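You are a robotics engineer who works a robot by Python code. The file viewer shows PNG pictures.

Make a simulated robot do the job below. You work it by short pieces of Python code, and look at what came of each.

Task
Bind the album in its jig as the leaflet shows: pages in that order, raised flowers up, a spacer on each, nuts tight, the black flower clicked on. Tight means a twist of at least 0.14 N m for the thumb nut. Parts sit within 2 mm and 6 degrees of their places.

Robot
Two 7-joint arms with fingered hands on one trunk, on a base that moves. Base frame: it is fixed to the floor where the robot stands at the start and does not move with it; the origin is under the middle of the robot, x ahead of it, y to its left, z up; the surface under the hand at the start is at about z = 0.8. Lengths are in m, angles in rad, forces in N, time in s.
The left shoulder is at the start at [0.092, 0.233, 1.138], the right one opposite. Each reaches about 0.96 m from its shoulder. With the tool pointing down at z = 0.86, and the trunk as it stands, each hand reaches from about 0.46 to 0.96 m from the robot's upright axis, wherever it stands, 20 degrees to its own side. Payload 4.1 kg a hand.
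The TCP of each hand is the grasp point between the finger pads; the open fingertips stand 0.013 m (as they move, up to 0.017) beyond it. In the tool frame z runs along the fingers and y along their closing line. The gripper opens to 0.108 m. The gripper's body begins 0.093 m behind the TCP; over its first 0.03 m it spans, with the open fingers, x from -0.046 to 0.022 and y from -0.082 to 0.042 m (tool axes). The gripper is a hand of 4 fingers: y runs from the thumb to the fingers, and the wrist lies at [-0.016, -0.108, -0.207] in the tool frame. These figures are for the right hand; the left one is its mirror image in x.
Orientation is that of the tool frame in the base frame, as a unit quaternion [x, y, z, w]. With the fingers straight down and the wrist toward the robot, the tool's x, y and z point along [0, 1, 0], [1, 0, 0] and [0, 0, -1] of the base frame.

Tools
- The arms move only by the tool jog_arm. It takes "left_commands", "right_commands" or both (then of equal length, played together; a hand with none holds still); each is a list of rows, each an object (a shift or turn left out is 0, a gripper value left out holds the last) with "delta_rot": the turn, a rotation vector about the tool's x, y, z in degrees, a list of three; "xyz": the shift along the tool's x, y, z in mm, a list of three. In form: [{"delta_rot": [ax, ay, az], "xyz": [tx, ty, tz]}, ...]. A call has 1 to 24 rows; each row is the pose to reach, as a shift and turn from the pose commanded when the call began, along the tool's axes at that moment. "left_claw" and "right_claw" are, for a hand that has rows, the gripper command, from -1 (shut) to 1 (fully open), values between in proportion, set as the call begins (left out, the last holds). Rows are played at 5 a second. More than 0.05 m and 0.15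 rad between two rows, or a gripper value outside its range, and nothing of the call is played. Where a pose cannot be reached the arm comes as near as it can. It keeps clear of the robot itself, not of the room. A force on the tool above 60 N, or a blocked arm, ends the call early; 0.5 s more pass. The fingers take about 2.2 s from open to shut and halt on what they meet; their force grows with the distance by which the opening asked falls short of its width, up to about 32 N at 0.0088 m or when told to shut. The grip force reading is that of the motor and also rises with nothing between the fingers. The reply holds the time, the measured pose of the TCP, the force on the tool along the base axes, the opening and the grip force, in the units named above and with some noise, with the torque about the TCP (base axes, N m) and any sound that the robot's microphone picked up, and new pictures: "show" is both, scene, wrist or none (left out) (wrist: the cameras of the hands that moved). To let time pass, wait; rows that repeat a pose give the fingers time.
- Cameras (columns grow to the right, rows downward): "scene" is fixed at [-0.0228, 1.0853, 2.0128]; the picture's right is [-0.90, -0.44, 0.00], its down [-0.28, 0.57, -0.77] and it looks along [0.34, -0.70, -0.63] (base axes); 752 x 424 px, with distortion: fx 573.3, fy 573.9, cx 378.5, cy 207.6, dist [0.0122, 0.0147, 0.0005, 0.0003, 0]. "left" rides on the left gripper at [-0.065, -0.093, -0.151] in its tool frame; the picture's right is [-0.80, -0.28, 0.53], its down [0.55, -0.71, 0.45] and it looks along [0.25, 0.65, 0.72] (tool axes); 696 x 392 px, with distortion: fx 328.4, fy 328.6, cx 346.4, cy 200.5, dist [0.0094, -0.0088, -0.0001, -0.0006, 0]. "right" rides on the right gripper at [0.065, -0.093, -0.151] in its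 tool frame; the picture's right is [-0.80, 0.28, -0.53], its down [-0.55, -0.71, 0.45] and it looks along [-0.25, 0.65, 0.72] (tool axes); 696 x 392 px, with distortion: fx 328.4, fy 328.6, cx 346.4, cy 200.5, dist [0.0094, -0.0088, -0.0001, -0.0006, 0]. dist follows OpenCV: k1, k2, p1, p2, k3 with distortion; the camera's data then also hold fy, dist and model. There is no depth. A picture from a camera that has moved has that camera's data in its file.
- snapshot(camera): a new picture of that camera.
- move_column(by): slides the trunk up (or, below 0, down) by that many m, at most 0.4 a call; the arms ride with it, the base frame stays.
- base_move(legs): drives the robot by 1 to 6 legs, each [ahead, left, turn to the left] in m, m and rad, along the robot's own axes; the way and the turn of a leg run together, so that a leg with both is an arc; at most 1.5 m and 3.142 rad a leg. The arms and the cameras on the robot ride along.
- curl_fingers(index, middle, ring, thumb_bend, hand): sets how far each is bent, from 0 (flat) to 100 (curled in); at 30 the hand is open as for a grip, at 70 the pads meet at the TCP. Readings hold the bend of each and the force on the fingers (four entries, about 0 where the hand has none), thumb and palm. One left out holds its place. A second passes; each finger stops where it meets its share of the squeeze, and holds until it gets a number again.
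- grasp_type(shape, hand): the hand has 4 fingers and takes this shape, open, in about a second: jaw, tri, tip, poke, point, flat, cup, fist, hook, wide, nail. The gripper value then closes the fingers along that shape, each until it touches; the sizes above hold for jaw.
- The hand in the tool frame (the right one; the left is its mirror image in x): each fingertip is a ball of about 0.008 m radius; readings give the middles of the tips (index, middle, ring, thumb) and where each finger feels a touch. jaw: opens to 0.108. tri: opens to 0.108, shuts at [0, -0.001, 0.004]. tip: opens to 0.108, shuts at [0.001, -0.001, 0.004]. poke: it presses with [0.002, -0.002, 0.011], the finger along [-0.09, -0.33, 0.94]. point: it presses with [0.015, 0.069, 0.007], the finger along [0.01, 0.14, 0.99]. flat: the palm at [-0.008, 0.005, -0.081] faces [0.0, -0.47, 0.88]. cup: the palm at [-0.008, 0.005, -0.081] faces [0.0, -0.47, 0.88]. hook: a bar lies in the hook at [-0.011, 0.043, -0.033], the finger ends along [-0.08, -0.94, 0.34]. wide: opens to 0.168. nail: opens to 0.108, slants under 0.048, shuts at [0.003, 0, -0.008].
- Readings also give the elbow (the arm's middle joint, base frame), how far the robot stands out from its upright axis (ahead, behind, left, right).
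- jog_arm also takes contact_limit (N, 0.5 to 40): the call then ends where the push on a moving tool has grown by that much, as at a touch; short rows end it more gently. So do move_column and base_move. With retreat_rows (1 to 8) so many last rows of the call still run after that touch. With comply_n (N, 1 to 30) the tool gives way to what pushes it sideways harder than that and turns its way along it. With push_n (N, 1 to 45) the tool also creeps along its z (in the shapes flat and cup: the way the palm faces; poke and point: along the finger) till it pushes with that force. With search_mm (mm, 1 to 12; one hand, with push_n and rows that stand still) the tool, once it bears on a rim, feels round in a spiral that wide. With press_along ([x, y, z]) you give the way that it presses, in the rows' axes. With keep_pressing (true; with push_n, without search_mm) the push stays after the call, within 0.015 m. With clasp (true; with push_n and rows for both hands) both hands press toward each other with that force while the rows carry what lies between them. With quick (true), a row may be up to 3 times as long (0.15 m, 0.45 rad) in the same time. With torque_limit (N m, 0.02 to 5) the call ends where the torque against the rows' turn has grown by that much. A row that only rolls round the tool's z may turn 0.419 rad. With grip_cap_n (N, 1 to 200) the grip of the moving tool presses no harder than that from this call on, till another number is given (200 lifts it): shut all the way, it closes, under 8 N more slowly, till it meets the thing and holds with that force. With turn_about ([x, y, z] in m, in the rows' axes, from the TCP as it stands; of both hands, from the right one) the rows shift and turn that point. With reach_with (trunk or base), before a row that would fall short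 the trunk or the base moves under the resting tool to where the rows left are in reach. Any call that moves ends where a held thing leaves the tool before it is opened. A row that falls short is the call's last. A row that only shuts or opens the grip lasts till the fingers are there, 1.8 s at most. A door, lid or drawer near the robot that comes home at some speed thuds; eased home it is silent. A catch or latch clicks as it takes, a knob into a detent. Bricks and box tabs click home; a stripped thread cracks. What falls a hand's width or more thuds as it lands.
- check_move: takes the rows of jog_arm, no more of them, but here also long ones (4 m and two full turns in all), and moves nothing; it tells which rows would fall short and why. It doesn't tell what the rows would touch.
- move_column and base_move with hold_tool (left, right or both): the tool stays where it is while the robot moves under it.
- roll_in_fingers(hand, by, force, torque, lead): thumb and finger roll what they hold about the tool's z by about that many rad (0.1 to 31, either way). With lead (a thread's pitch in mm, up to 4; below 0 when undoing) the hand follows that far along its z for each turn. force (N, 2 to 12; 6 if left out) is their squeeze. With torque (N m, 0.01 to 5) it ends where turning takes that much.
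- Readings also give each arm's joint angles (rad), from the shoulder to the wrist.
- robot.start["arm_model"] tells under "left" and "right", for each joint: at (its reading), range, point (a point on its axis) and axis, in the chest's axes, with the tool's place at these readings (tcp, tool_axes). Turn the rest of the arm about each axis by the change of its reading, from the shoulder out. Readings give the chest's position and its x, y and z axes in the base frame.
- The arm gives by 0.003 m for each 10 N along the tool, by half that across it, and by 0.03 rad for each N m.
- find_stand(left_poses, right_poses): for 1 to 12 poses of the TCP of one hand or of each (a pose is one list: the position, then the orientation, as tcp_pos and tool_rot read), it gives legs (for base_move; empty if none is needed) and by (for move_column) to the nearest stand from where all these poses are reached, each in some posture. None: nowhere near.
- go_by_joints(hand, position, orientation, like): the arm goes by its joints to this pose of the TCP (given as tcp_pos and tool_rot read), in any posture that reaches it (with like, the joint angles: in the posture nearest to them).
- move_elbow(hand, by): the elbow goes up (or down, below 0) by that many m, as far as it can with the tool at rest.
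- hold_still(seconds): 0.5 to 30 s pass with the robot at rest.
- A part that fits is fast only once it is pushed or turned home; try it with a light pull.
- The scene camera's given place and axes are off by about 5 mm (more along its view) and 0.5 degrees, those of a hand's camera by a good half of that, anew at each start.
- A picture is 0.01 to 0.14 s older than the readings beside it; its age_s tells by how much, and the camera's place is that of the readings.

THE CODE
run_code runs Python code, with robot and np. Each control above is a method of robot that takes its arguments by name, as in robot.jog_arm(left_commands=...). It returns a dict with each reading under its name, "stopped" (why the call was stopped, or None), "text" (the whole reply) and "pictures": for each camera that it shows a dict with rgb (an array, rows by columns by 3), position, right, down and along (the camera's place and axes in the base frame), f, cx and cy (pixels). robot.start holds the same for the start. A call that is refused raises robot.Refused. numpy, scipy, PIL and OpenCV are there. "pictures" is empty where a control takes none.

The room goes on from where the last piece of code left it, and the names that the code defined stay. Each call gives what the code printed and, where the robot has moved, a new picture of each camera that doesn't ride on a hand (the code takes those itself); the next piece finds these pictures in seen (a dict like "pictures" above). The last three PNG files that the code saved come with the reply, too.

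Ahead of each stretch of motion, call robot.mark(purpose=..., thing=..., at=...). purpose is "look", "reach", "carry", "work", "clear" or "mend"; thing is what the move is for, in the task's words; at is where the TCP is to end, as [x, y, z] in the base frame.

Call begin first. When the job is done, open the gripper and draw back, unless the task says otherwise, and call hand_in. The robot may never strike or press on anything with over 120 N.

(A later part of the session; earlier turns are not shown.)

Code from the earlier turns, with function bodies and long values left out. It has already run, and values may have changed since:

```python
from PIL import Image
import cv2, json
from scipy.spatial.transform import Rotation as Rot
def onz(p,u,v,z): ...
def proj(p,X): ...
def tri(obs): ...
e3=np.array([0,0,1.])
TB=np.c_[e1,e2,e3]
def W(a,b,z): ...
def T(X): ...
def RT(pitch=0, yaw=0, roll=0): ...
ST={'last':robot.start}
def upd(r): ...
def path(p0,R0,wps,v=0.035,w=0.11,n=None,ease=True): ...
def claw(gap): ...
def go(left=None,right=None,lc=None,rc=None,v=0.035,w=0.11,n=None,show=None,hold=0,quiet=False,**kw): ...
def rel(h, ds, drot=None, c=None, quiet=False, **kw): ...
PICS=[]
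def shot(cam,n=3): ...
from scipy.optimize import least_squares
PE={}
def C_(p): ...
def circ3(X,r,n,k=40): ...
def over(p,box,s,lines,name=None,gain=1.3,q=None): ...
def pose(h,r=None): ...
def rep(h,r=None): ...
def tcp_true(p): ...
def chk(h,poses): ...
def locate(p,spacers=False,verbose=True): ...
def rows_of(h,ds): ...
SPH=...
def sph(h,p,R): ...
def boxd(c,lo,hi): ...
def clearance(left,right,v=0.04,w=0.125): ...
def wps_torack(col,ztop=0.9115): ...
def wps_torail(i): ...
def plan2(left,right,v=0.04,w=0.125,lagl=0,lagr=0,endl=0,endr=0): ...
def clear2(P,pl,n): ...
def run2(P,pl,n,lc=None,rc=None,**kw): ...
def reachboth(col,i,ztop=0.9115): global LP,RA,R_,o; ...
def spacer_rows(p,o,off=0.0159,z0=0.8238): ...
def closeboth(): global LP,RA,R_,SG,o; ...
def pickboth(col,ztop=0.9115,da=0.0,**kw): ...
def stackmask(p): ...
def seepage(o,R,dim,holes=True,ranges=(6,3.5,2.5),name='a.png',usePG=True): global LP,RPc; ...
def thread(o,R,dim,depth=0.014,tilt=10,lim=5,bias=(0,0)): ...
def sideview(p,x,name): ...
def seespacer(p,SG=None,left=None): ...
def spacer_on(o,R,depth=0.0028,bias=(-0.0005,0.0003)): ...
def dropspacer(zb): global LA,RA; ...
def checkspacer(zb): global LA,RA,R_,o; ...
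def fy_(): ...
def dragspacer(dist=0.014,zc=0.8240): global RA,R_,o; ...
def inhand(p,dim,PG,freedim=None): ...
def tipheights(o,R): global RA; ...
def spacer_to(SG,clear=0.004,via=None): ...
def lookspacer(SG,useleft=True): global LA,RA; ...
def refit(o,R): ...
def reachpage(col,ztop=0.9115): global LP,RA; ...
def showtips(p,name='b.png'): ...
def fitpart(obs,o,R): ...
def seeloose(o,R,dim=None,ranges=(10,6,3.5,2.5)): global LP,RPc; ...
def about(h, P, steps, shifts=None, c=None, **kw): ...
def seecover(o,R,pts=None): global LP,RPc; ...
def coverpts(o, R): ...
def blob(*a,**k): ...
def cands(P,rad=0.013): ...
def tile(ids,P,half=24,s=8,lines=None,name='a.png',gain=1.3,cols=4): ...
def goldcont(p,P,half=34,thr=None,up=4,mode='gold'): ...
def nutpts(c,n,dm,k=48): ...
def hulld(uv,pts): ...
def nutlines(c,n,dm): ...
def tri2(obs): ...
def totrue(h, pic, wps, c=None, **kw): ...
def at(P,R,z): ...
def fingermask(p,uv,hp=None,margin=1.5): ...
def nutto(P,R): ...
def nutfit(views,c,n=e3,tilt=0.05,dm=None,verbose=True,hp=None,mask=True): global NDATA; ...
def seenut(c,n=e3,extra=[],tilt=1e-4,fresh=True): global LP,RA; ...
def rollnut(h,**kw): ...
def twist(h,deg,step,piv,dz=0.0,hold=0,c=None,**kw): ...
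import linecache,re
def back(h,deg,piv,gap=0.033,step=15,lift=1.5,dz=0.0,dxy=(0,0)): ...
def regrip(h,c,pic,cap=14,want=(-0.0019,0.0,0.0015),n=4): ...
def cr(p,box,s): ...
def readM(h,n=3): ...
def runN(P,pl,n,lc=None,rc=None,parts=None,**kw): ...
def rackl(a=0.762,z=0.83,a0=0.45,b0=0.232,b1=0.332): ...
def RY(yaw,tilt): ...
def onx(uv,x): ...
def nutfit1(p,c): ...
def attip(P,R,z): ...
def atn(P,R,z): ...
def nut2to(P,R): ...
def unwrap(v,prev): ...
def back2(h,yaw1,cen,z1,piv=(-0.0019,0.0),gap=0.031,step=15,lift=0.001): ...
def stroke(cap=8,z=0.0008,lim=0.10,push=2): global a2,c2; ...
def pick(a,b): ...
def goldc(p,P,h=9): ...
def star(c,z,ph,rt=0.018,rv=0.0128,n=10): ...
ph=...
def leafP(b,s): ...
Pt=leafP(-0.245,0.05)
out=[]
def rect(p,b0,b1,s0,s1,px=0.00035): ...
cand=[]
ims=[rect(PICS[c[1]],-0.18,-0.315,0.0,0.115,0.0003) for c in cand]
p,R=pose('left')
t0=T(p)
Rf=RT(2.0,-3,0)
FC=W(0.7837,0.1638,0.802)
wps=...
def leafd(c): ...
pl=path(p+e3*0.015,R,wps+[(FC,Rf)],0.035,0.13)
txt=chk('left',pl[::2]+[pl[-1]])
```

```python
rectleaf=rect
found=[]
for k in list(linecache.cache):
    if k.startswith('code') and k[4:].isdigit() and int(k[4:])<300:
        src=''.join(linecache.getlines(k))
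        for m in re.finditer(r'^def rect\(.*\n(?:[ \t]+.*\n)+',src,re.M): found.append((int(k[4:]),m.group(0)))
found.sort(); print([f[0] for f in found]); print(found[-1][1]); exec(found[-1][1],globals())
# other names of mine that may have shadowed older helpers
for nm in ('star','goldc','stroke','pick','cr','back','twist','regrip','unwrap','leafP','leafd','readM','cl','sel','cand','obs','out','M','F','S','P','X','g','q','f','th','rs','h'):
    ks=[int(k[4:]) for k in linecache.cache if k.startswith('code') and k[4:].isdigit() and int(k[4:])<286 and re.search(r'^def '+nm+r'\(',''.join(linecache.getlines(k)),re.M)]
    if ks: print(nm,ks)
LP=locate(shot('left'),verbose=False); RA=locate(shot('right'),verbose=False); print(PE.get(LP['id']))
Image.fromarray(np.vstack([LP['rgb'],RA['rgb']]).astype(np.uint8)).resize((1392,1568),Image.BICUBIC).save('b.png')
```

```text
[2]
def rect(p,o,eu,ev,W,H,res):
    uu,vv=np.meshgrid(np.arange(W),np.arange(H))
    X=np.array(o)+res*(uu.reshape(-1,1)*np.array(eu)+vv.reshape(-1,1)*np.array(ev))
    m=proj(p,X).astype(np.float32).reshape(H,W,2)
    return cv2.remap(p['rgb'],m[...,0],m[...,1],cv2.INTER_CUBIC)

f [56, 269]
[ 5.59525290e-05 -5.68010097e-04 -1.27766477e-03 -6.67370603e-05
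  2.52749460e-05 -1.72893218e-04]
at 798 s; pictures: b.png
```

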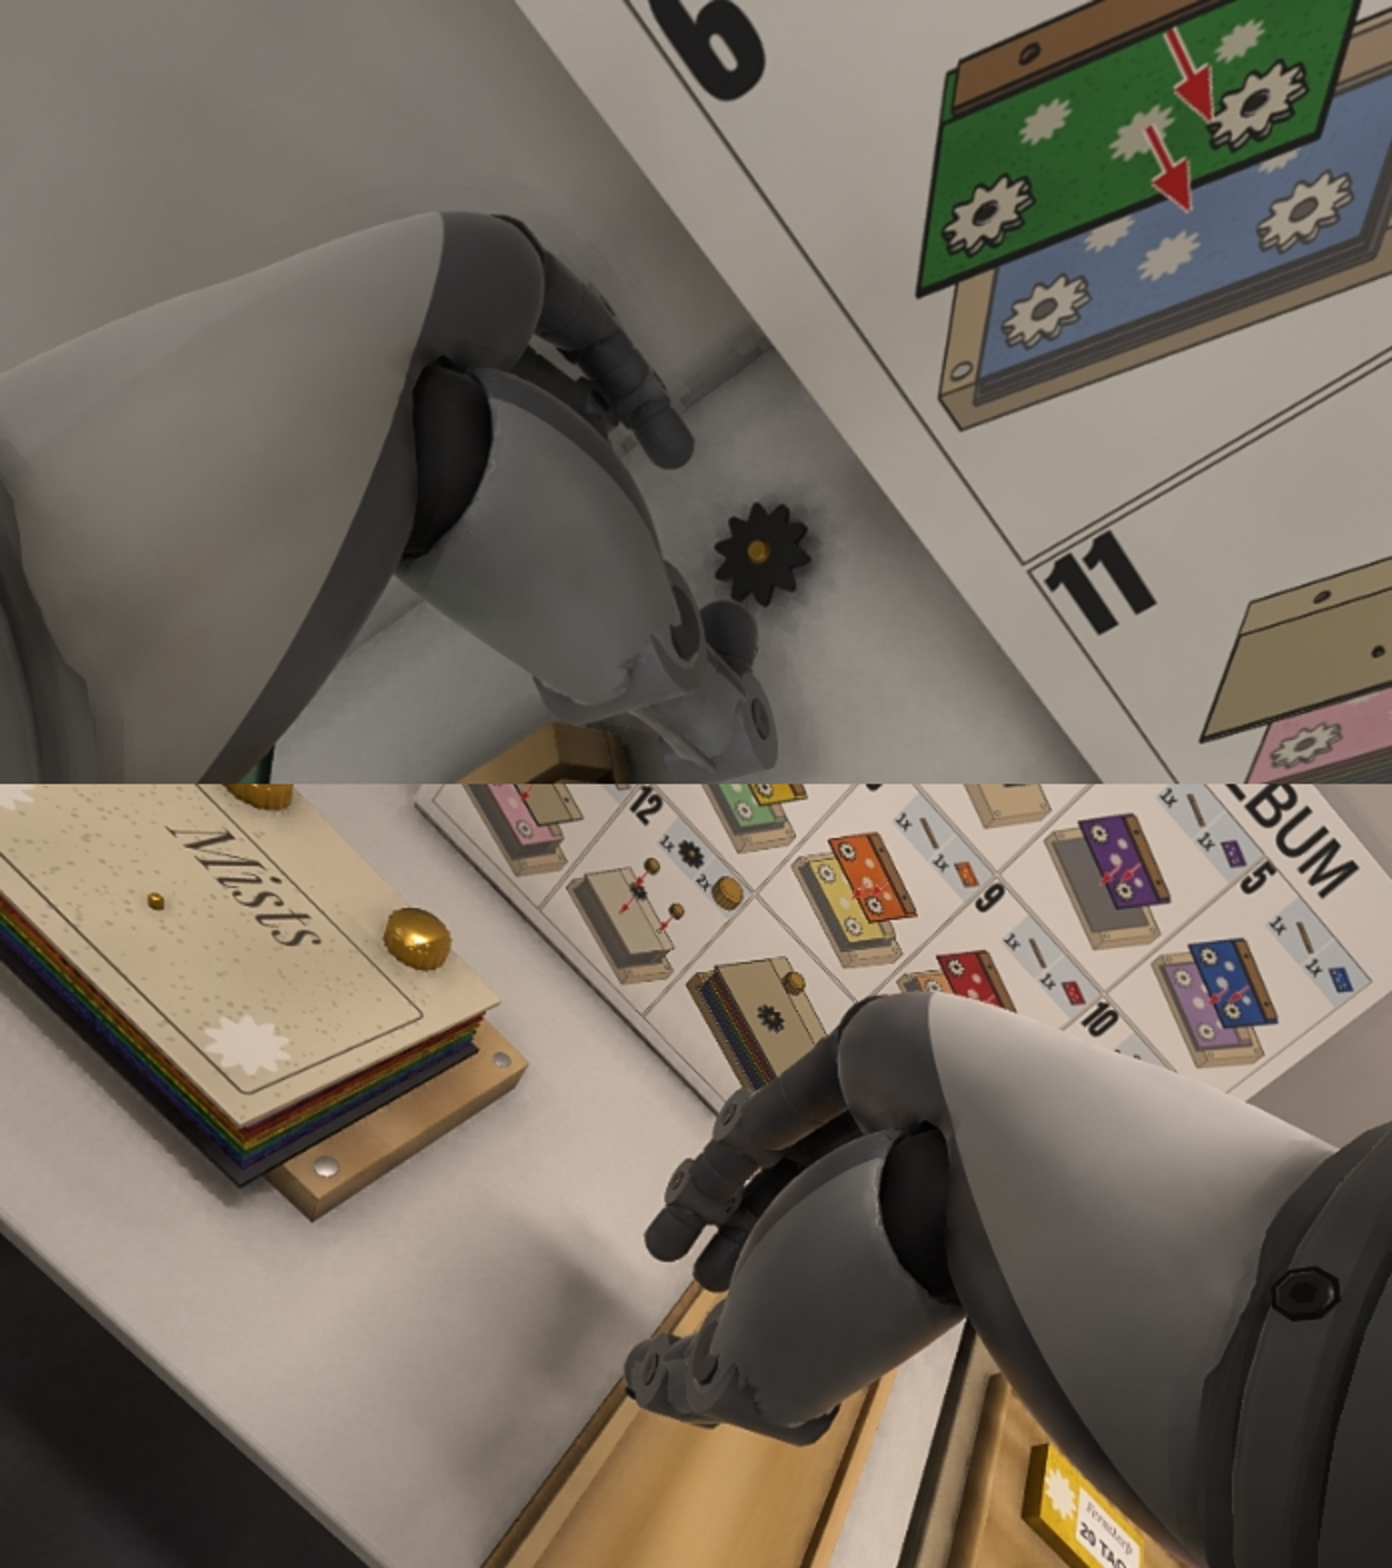

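```python
def seeflower(p,guess,name='a.png',z=0.809,ph=15):
    uv=goldc(p,guess*[1,1,0]+e3*z,12); c=onz(C_(p),*uv,z); tp,tR=tcp_true(p)
    print('flower',T(c).round(4),'in tool',(tR.T@(c-e3*0.002-tp)*1000).round(1),'tcp',T(tp).round(4))
    u,v=np.round(uv).astype(int); over(p,(u-60,v-60,u+60,v+60),8,[(star(c,z-0.001,ph,0.0172,0.0124),(0,255,0))],name,gain=1.8); return c*[1,1,0]+e3*0.802
fc=seeflower(LP,FC)
if np.linalg.norm(fc-FC)<0.005:
    r=totrue('left',LP,[atn(fc,Rf,z) for z in (0.840,0.831,0.823,0.818,0.816)],contact_limit=2.0)
    LP=locate(shot('left'),verbose=False); fc=seeflower(LP,fc); print(r['left_fingertips'])
```

```text
flower [0.7836 0.1639 0.809 ] in tool [-1.   4.6 34.4] tcp [0.7779 0.1655 0.8412]
left t 800.4 T [0.7857 0.1669 0.8062] pyr [ 2.   -2.77  0.3 ] F [0.7 0.4 0.6] M [-0.04 -0.01  0.03] gap 0.0435 ff [0.0, 0.0, 0.0, 0.1, 0.0, 0.0] stop None
flower [0.7829 0.1631 0.809 ] in tool [-2.1 -1.5 -1.8] tcp [0.7846 0.1651 0.8052]
[[-0.0011, 0.0292, -0.0074], [0.0085, -0.0043, -0.0508], [0.0261, -0.0073, -0.0603], [0.0017, -0.0305, -0.0098]]
at 800 s; pictures: scene, a.png
```

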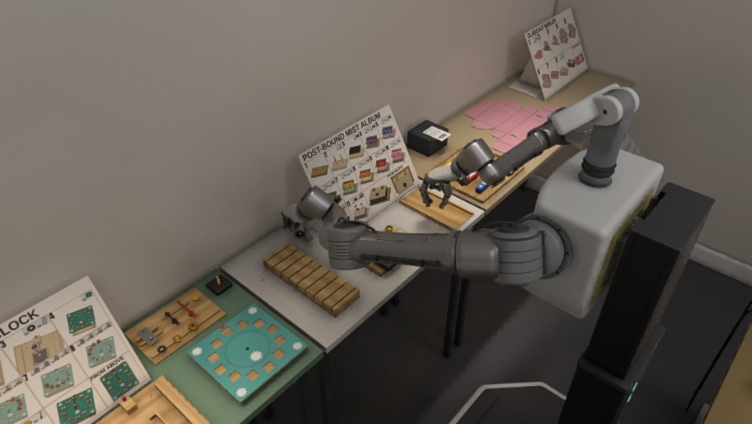

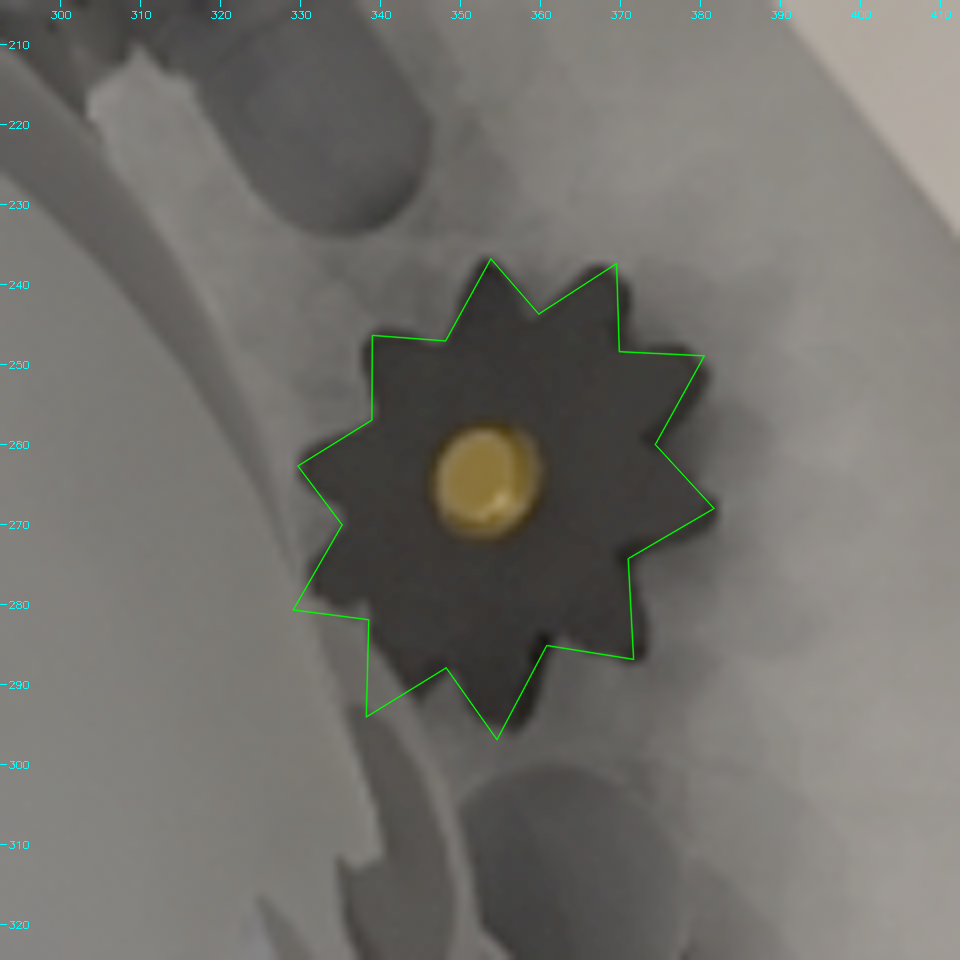

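```python
r=upd(robot.jog_arm(left_commands=[{'xyz':[-1.2,-1.0,1.0]},{'xyz':[-1.2,-1.0,2.0]}]+[{'xyz':[-1.2,-1.0,2.0]}]*3,push_n=3)); rep('left'); print(r['left_fingertips'])
if T(r['left_mean force'] if 'left_mean force' in r else r['left_contact_force'])[2]>1.5:
    r=rel('left',[(0,0,0)]*6,c=-1,grip_cap_n=5,push_n=3); print(r['left_fingertips'])
LP=locate(shot('left'),verbose=False); fc=seeflower(LP,fc)
```

```text
left t 801.5 T [0.783  0.1639 0.8013] pyr [ 1.97 -2.99  0.29] F [-0.5  0.4  3.1] M [-0.06  0.1  -0.05] gap 0.0437 ff [0.1, 0.1, 0.0, 0.1, 3.1, 0.1] stop None
  extra {'left_touch': [None, None, None, [-0.0035, -0.0272, 0.0]]}
[[-0.0011, 0.0292, -0.0074], [0.0085, -0.0043, -0.0508], [0.0261, -0.0073, -0.0603], [0.0014, -0.0318, -0.0087]]
left t 803.5 T [0.7839 0.1629 0.802 ] pyr [ 1.92 -2.88  0.29] F [-0.1 -0.5  2.8] M [-0.    0.08  0.02] gap 0.0293 ff [4.2, 0.1, 0.1, 0.0, 6.7, 0.1] stop None
  extra {'left_touch': [[-0.0021, 0.0148, -0.0068], None, None, [-0.0017, -0.0182, -0.0057]]}
[[-0.002, 0.0199, -0.0077], [0.0087, -0.0033, -0.0613], [0.0267, -0.0057, -0.0688], [0.0001, -0.0239, -0.009]]
flower [0.7809 0.1638 0.809 ] in tool [ 0.2 -2.3 -5.3] tcp [0.7834 0.1635 0.8017]
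at 804 s; pictures: scene, a.png
```

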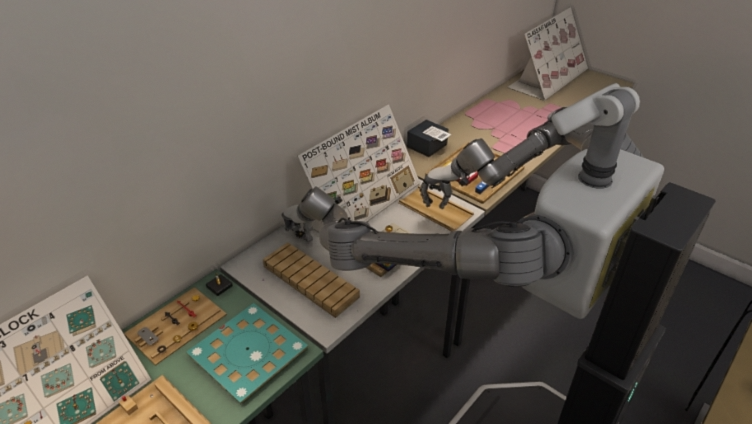

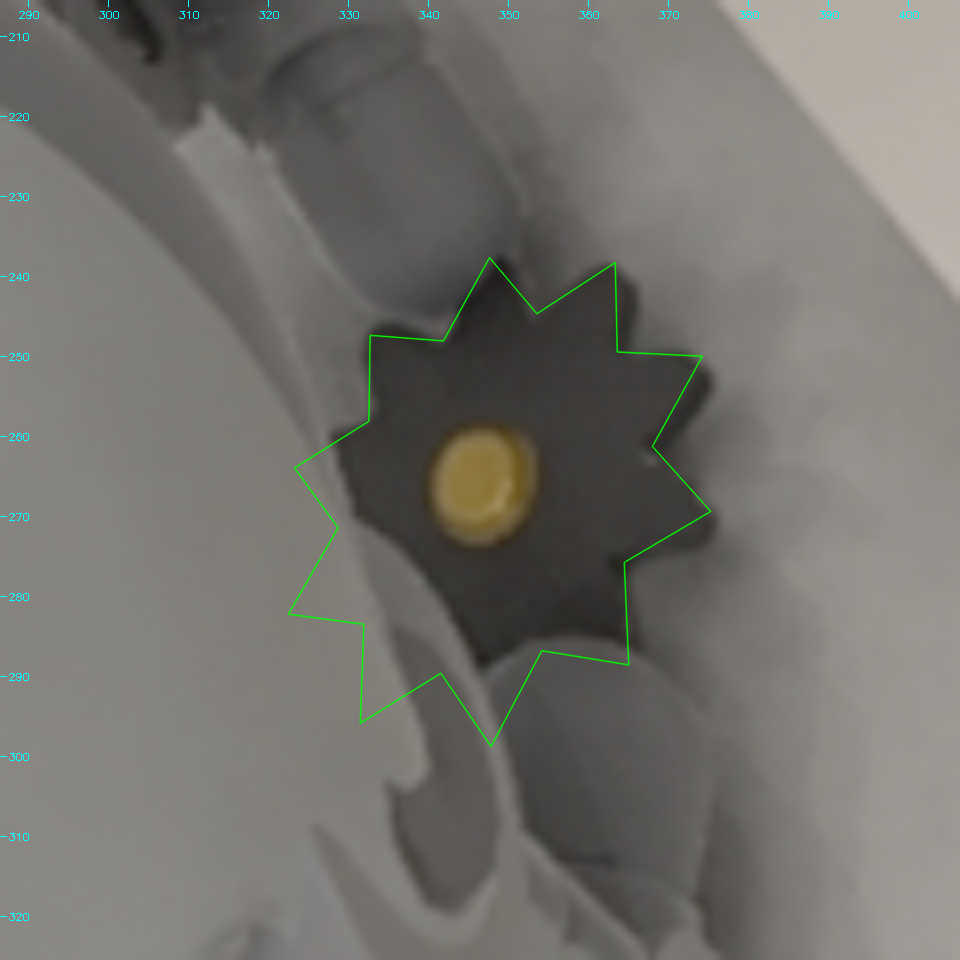

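```python
STUD=W(0.4843,0.0461,0.8604)
robot.mark(purpose='carry',thing='black flower',at=[float(v) for v in STUD])
r=rel('left',[(0,0,0.0012),(0,0,0.003),(0,0,0.0055),(0,0,0.009),(0,0,0.014),(-0.001,0,0.021),(-0.004,0.001,0.029)])
print(r['left_fingertips'])
LP=locate(shot('left'),verbose=False); tp,tR=tcp_true(LP)
g=tp+tR@np.array([0.0002,-0.0023,-0.0073]); seeflower(LP,g,z=g[2]);
```

```text
left t 805.4 T [0.778  0.1639 0.828 ] pyr [ 2.03 -3.32  0.37] F [-0.2 -0.1 -0.1] M [ 0.01 -0.04 -0.01] gap 0.029 ff [3.8, 0.0, 0.0, 0.0, 3.6, 0.1] stop None
  extra {'left_touch': [[-0.0021, 0.0148, -0.006], None, None, [-0.0005, -0.0175, -0.0077]]}
[[-0.002, 0.0199, -0.0077], [0.0089, -0.0023, -0.0624], [0.0267, -0.0057, -0.0688], [0.0001, -0.0239, -0.009]]
flower [0.7743 0.1632 0.8365] in tool [-0.5 -3.3 -5.3] tcp [0.7778 0.1635 0.8293]
at 805 s; pictures: scene, a.png
```

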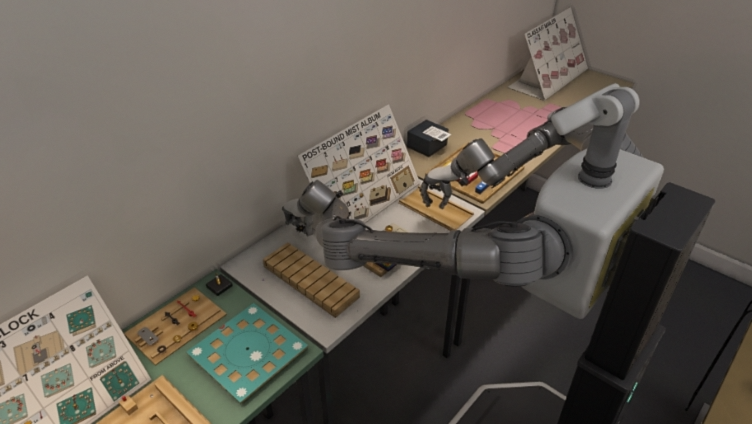

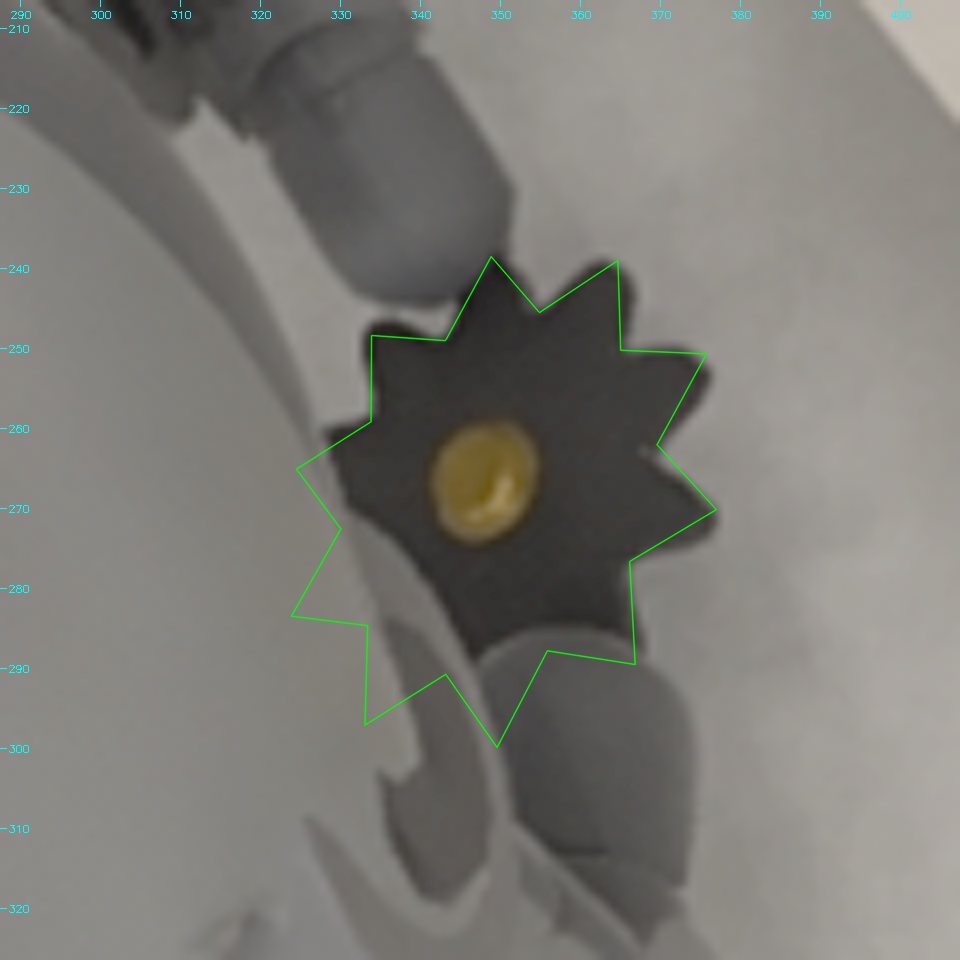

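```python
FG=np.array([-0.0003,-0.0026,0.0002])   # hub bottom centre in the tool frame
Rs=RT(2.0,-2,0)
def flto(P,R): return (P-R@FG,R)
wps=[(W(0.745,0.172,0.858),RT(2,-4,0)),(W(0.63,0.145,0.886),RT(2,-5,0)),(W(0.525,0.075,0.883),RT(2,-3,0)),flto(STUD+e3*0.007,Rs)]
P,pl,n=plan2(wps,[pose('right')],v=0.03,w=0.1); cl_=clear2(P,pl,n)
print([int(1000*(leafd(sph('left',*x)[0])-SPH[:,3]).min()) for x in pl['left']])
if cl_[:,0].min()>0.015:
    r=go(left=wps,v=0.03,w=0.1)
    LP=locate(shot('left'),verbose=False); RA=locate(shot('right'),verbose=False)
    Image.fromarray(np.hstack([cr(LP,(290,205,420,335),7),cr(RA,(20,0,150,130),7)])).save('a.png')
```

```text
[[230 228 219 208 192 176 159 133 107  81  57  37  31]
 [ -6   0   6   0   9  19  29  44  60  77  90 101 106]
 [132 134 131 117  97  76  51  28  13   8   7  15  20]]
[11, 23, 29, 23, 26, 39, 55, 72, 90, 110, 129, 143, 149]
left t 808.4 T [0.4882 0.0458 0.8695] pyr [ 1.82 -1.92 -0.08] F [-0.8 -0.3  0.2] M [-0.01 -0.02 -0.01] gap 0.0202 ff [0.1, 0.0, 0.0, 0.0, 0.1, 0.0] stop None
at 809 s; pictures: scene, a.png
```

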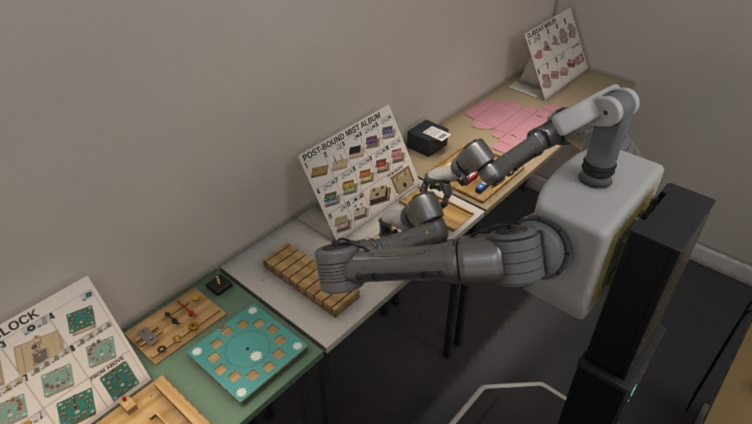

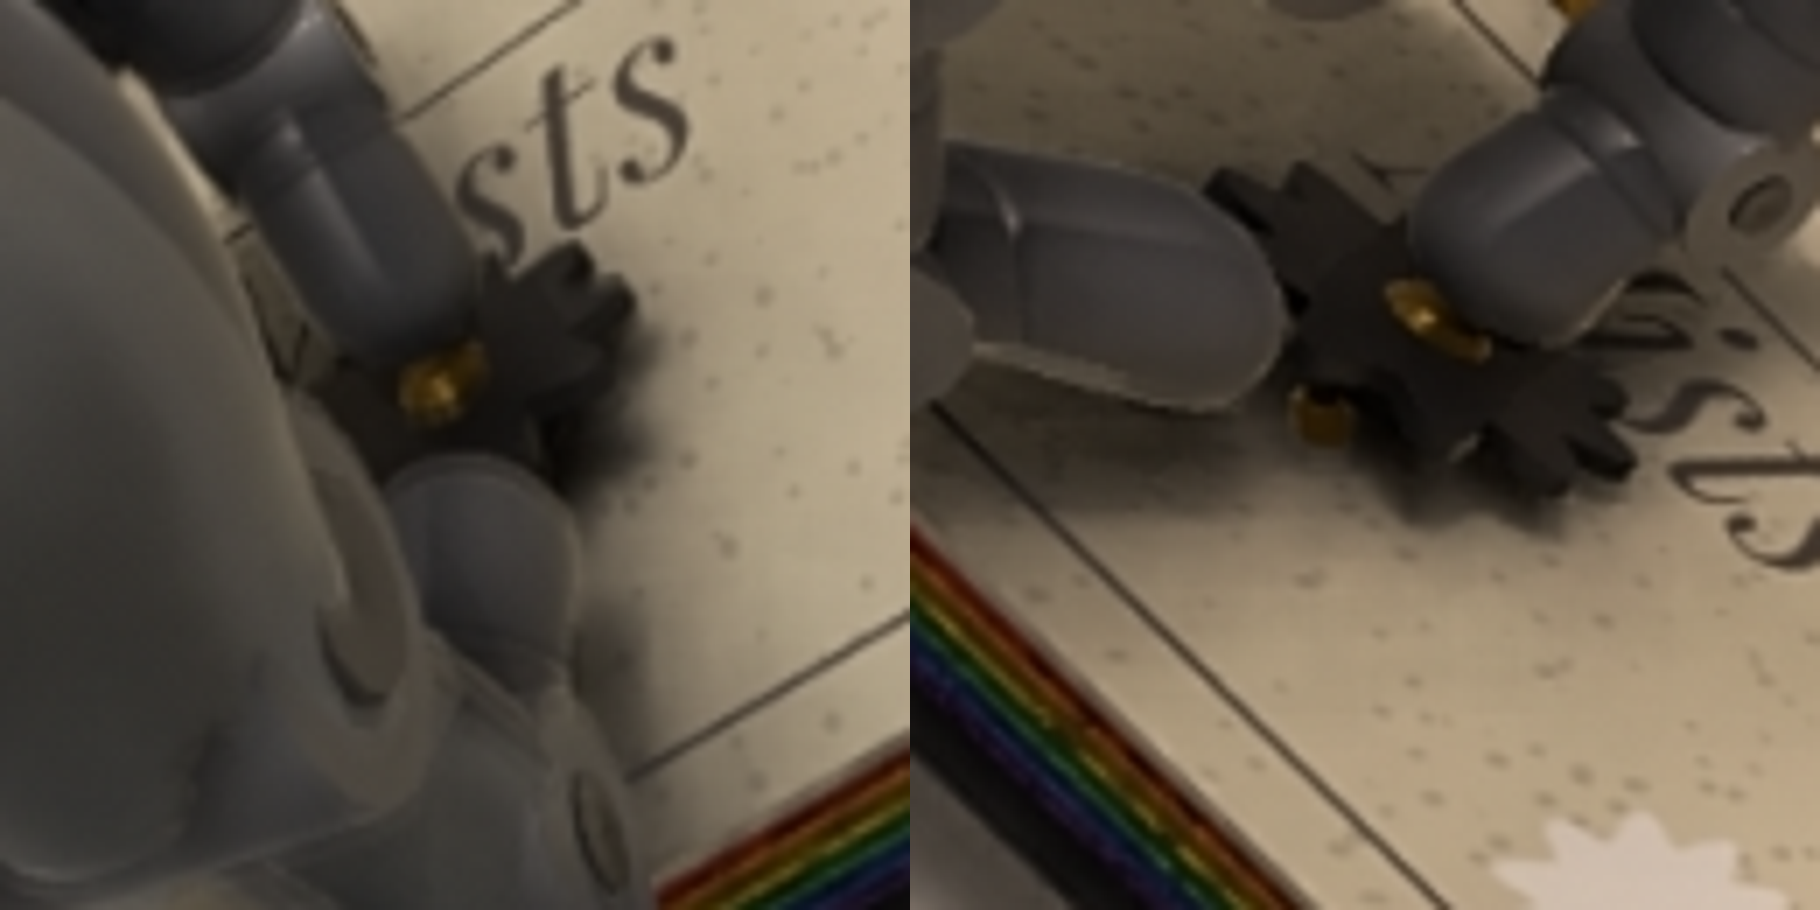

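```python
LP=locate(shot('left'),verbose=False); RA=locate(shot('right'),verbose=False)
Image.fromarray(np.hstack([cr(LP,(290,205,420,335),7),cr(RA,(20,0,150,130),7)])).save('a.png')
Image.fromarray(np.vstack([LP['rgb'],RA['rgb']]).astype(np.uint8)).resize((1392,1568),Image.BICUBIC).save('b.png')
print(ST['last']['text'][:900])
```

```text
t: 808.4
left_tcp_pos: [0.4823, -0.083, 0.8664]
left_tool_rot: [0.804, 0.594, 0.009, 0.013]
left_contact_force: [-0.9, -0.1, 0.2]
left_moment: [-0.02, -0.02, -0.01]
left_finger_gap: 0.0202
left_finger_force: 5.1
left_shape: nail
left_bend: [72.0, 100.0, 100.0, 31.0]
left_finger forces: [0.1, 0.0, 0.0, 0.0, 0.1, 0.0]
left_fingertips: [[-0.0017, 0.0144, -0.0089], [0.0089, -0.0023, -0.0624], [0.0273, -0.0053, -0.0696], [-0.0012, -0.019, -0.0098]]
left_joint angles: [1.112, 0.719, -1.573, 2.197, 0.391, -1.508, 1.82]
left_elbow: [0.4507, 0.2987, 1.1149]
right_tcp_pos: [0.4319, -0.2716, 0.8958]
right_tool_rot: [0.71, 0.704, 0.001, -0.001]
right_contact_force: [0.6, -0.7, -0.1]
right_moment: [-0.01, -0.02, -0.02]
right_finger_gap: 0.0227
right_finger_force: 0.0
right_shape: tri
right_bend: [61.0, 61.0, 95.0, 62.0]
right_finger forces: [0.0, 0.0, 0.0, 0.0, 0.1, 0.0]
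right_fingertips: [[0.0094, 0
at 809 s; pictures: a.png, b.png
```

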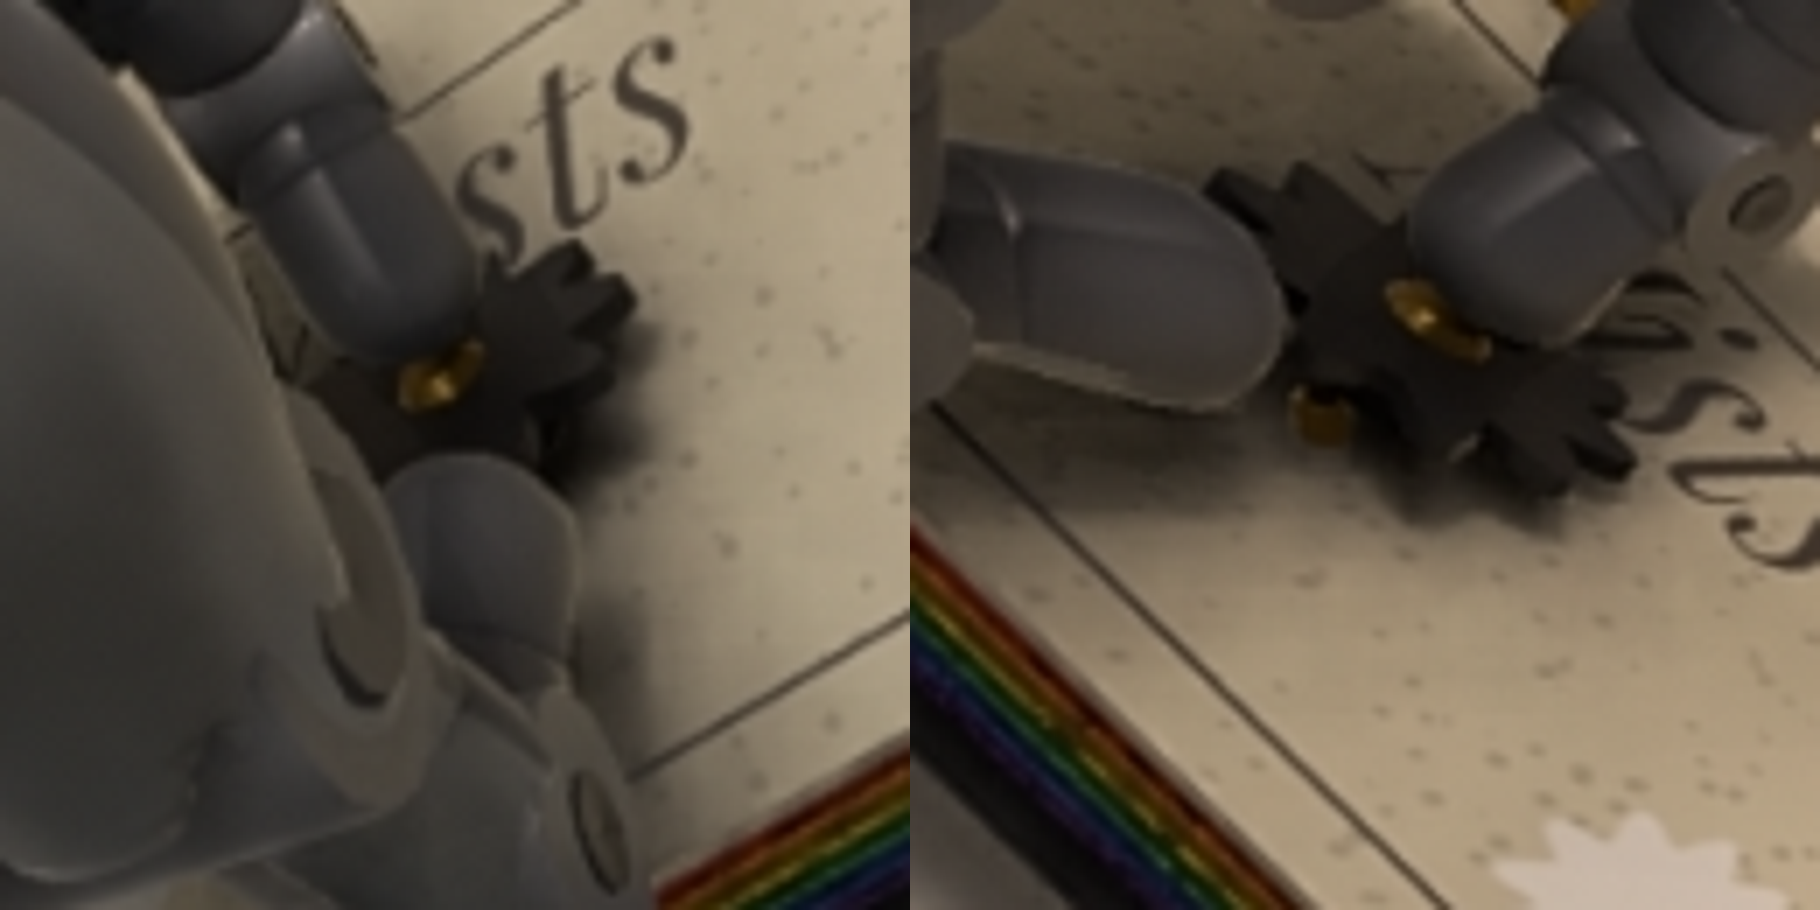

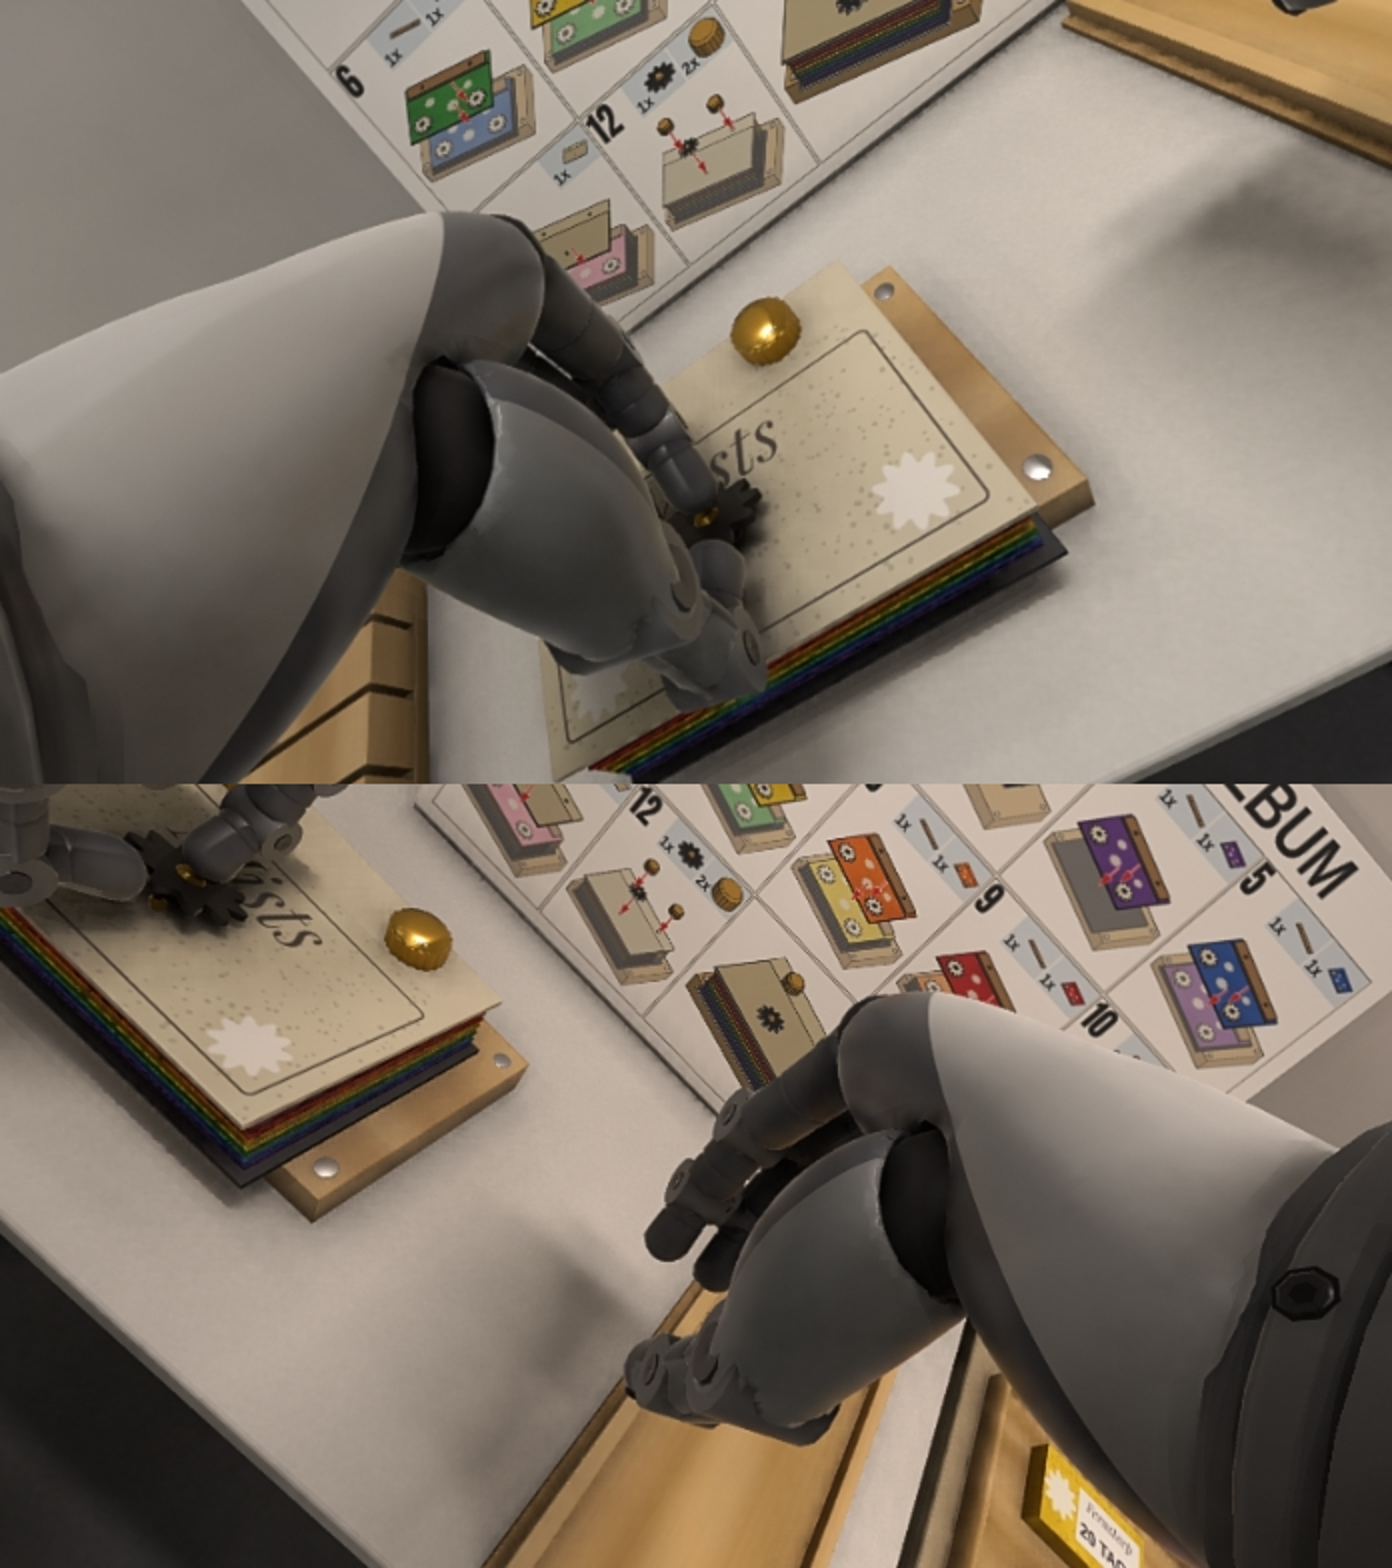

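```python
robot.mark(purpose='mend',thing='black flower',at=[float(v) for v in W(0.497,0.046,0.857)])
r=rel('left',[(0.002,0,0.001),(0.005,0,0.002),(0.008,0,0.002),(0.009,0,0.002)],c=claw(0.046))
LP=locate(shot('left'),verbose=False); RA=locate(shot('right'),verbose=False)
ims=[over(LP,(305,215,405,315),9,[],gain=2.0),over(RA,(45,0,145,100),9,[],gain=2.0)]
Image.fromarray(np.hstack(ims)).save('a.png')
```

```text
left t 810.0 T [0.4964 0.0475 0.8711] pyr [ 1.67 -1.9  -0.05] F [-1.  -0.8  1.2] M [0.01 0.02 0.03] gap 0.0455 ff [0.0, 0.0, 0.0, 0.1, 0.0, 0.0] stop None
at 810 s; pictures: scene, a.png
```

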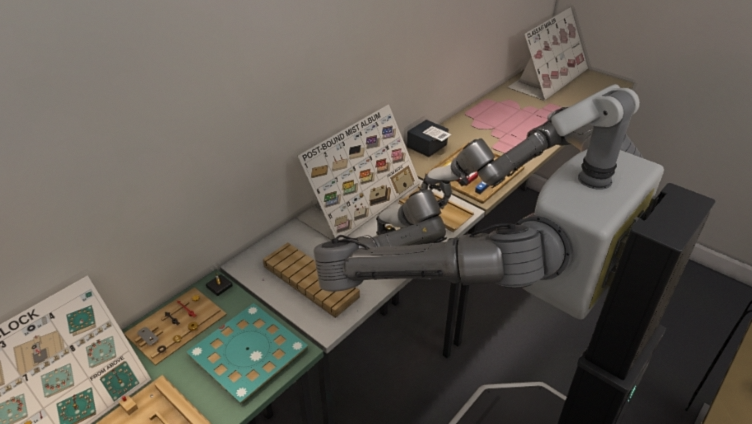

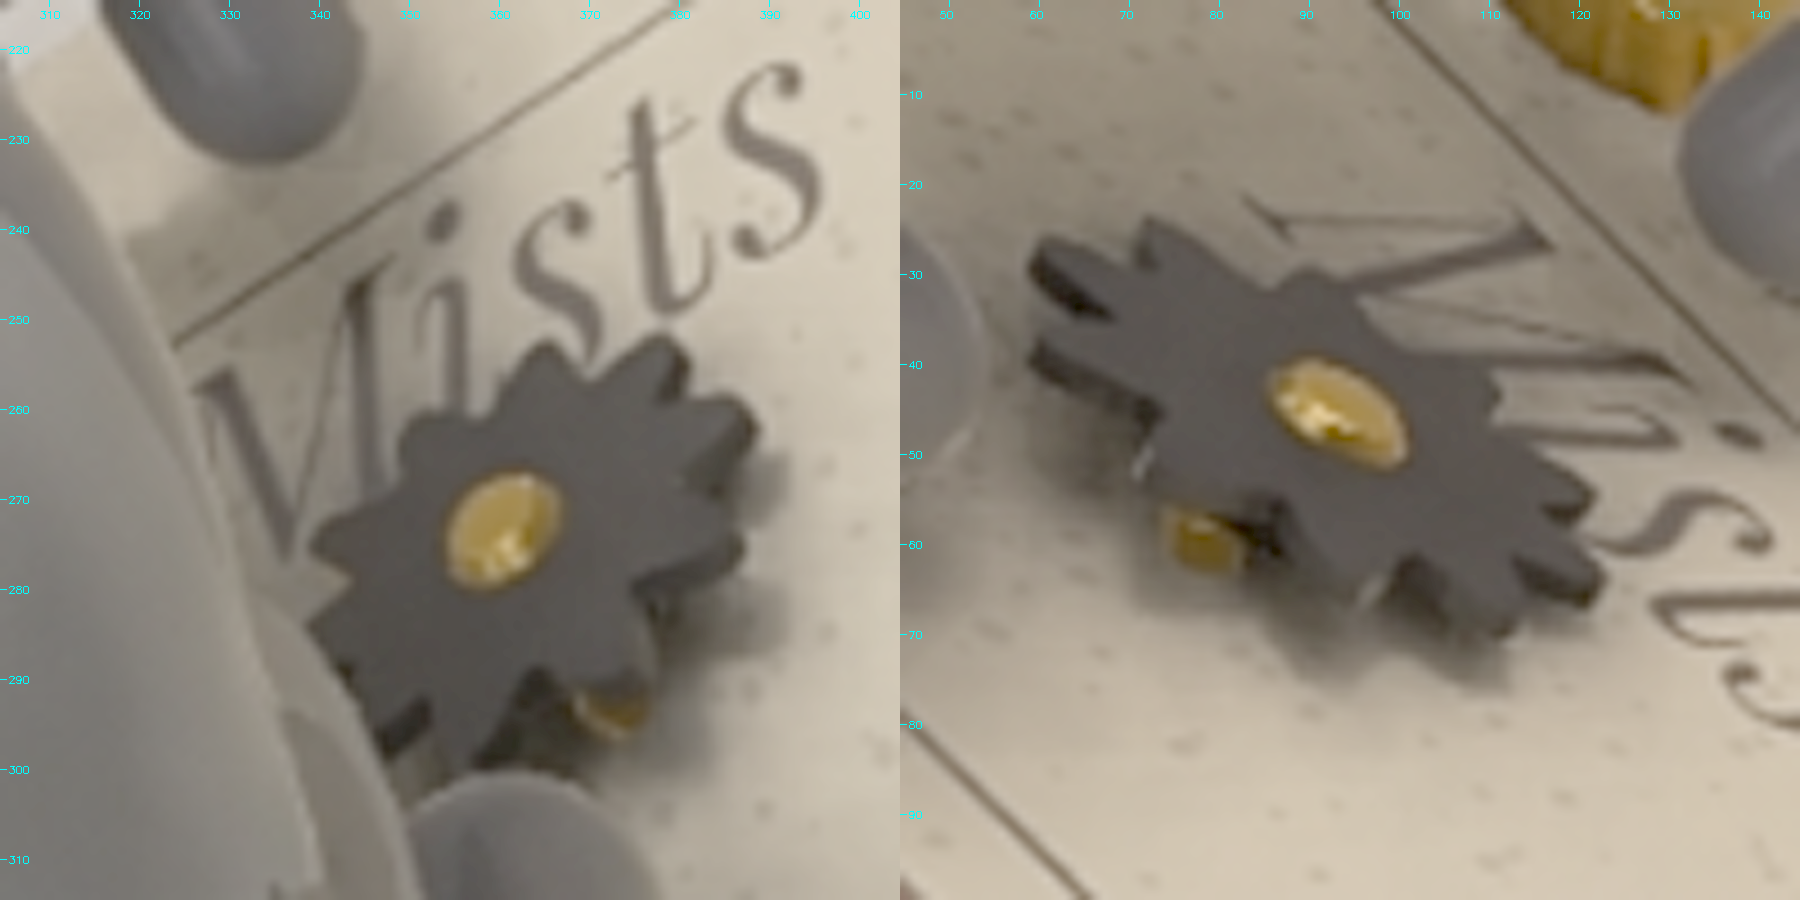

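```python
def flR(x): return TB@Rot.from_rotvec([x[3],x[4],0]).as_matrix()@Rot.from_rotvec([0,0,x[5]]).as_matrix()
TIPS=np.array([[0.0168*np.cos(t),0.0168*np.sin(t),0] for t in np.radians(np.arange(10)*36)])
def flfit(data,x0,gold):
    # x: top-face centre (table frame), tilt about a and b, petal phase
    def f(x):
        R=flR(x); c=TB@x[:3]; res=[]
        for q,pts in data:
            pp=proj(q,TIPS@R.T+c)
            for uv in pts: d=pp-np.array(uv); res+=list(d[np.argmin((d**2).sum(1))])
        for q,uv in gold: res+=list(2*(proj(q,c+R[:,2]*0.0009)[0]-np.array(uv)))
        return np.array(res)
    best=None
    for ph in np.radians([0,12,24]):
        s=least_squares(f,np.r_[x0,ph],loss='soft_l1',x_scale=[.001]*3+[.05]*3)
        if best is None or s.cost<best.cost: best=s
    x=best.x; print('top centre',x[:3].round(4),'normal',T(flR(x)[:,2]).round(3),'tilt',np.degrees(np.hypot(x[3],x[4])).round(1),'phase',(np.degrees(x[5])%36).round(1),'rms',np.sqrt((best.fun**2).mean()).round(2)); return x
def fllines(x):
    R=flR(x); c=TB@x[:3]; th=np.radians(np.arange(21)*18); rr=np.where(np.arange(21)%2==0,0.0172,0.0124)
    S_=np.stack([rr*np.cos(th),rr*np.sin(th),0*th],1)
    return [(S_@R.T+c,(0,255,0)),(circ3(c-R[:,2]*0.006,0.0075,R[:,2]),(0,128,255))]
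qL,qR=C_(LP),C_(RA)
dat=[(qL,[(365.5,252.5),(378,251.5),(387,259.5),(387,273.5),(376,290),(339,284),(339,275),(349.5,261.5)]),(qR,[(72.5,23.5),(89.5,29),(110,41),(121,53),(122.5,62.5),(112,68.5),(95,66),(71,52.5),(60,37.5),(60.5,26)])]
gold=[(qL,(360.3,273.5)),(qR,(93.3,45.3))]
X,res=tri([(q,*uv) for q,uv in gold]); print(T(X).round(4),res)
xf=flfit(dat,np.r_[T(X)-[0,0,0.001],0,0.2],gold)
ex=[(circ3(STUD,0.0022,e3),(255,0,0)),(circ3(STUD-e3*0.004,0.0022,e3),(255,0,0))]
Image.fromarray(np.hstack([over(LP,(305,215,405,315),9,fllines(xf)+ex,gain=2.0),over(RA,(45,0,145,100),9,fllines(xf)+ex,gain=2.0)])).save('a.png')
R=flR(xf); c=TB@xf[:3]; print('hub bottom',T(c-R[:,2]*0.006).round(4)); print(np.array([T(t) for t in TIPS@R.T+c]).round(4))
```

```text
[0.4943 0.0465 0.866 ] [array([0., 0.]), array([ 0., -0.])]
top centre [0.4936 0.0462 0.8658] normal [ 0.342 -0.101  0.934] tilt 20.9 phase 19.0 rms 1.17
hub bottom [0.4915 0.0468 0.8602]
[[0.5086 0.0519 0.8609]
 [0.5029 0.0601 0.8639]
 [0.4936 0.0629 0.8676]
 [0.4843 0.0594 0.8706]
 [0.4786 0.0508 0.8718]
 [0.4786 0.0405 0.8707]
 [0.4843 0.0323 0.8677]
 [0.4936 0.0295 0.864 ]
 [0.5029 0.033  0.861 ]
 [0.5086 0.0416 0.8598]]
at 810 s; pictures: a.png
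```

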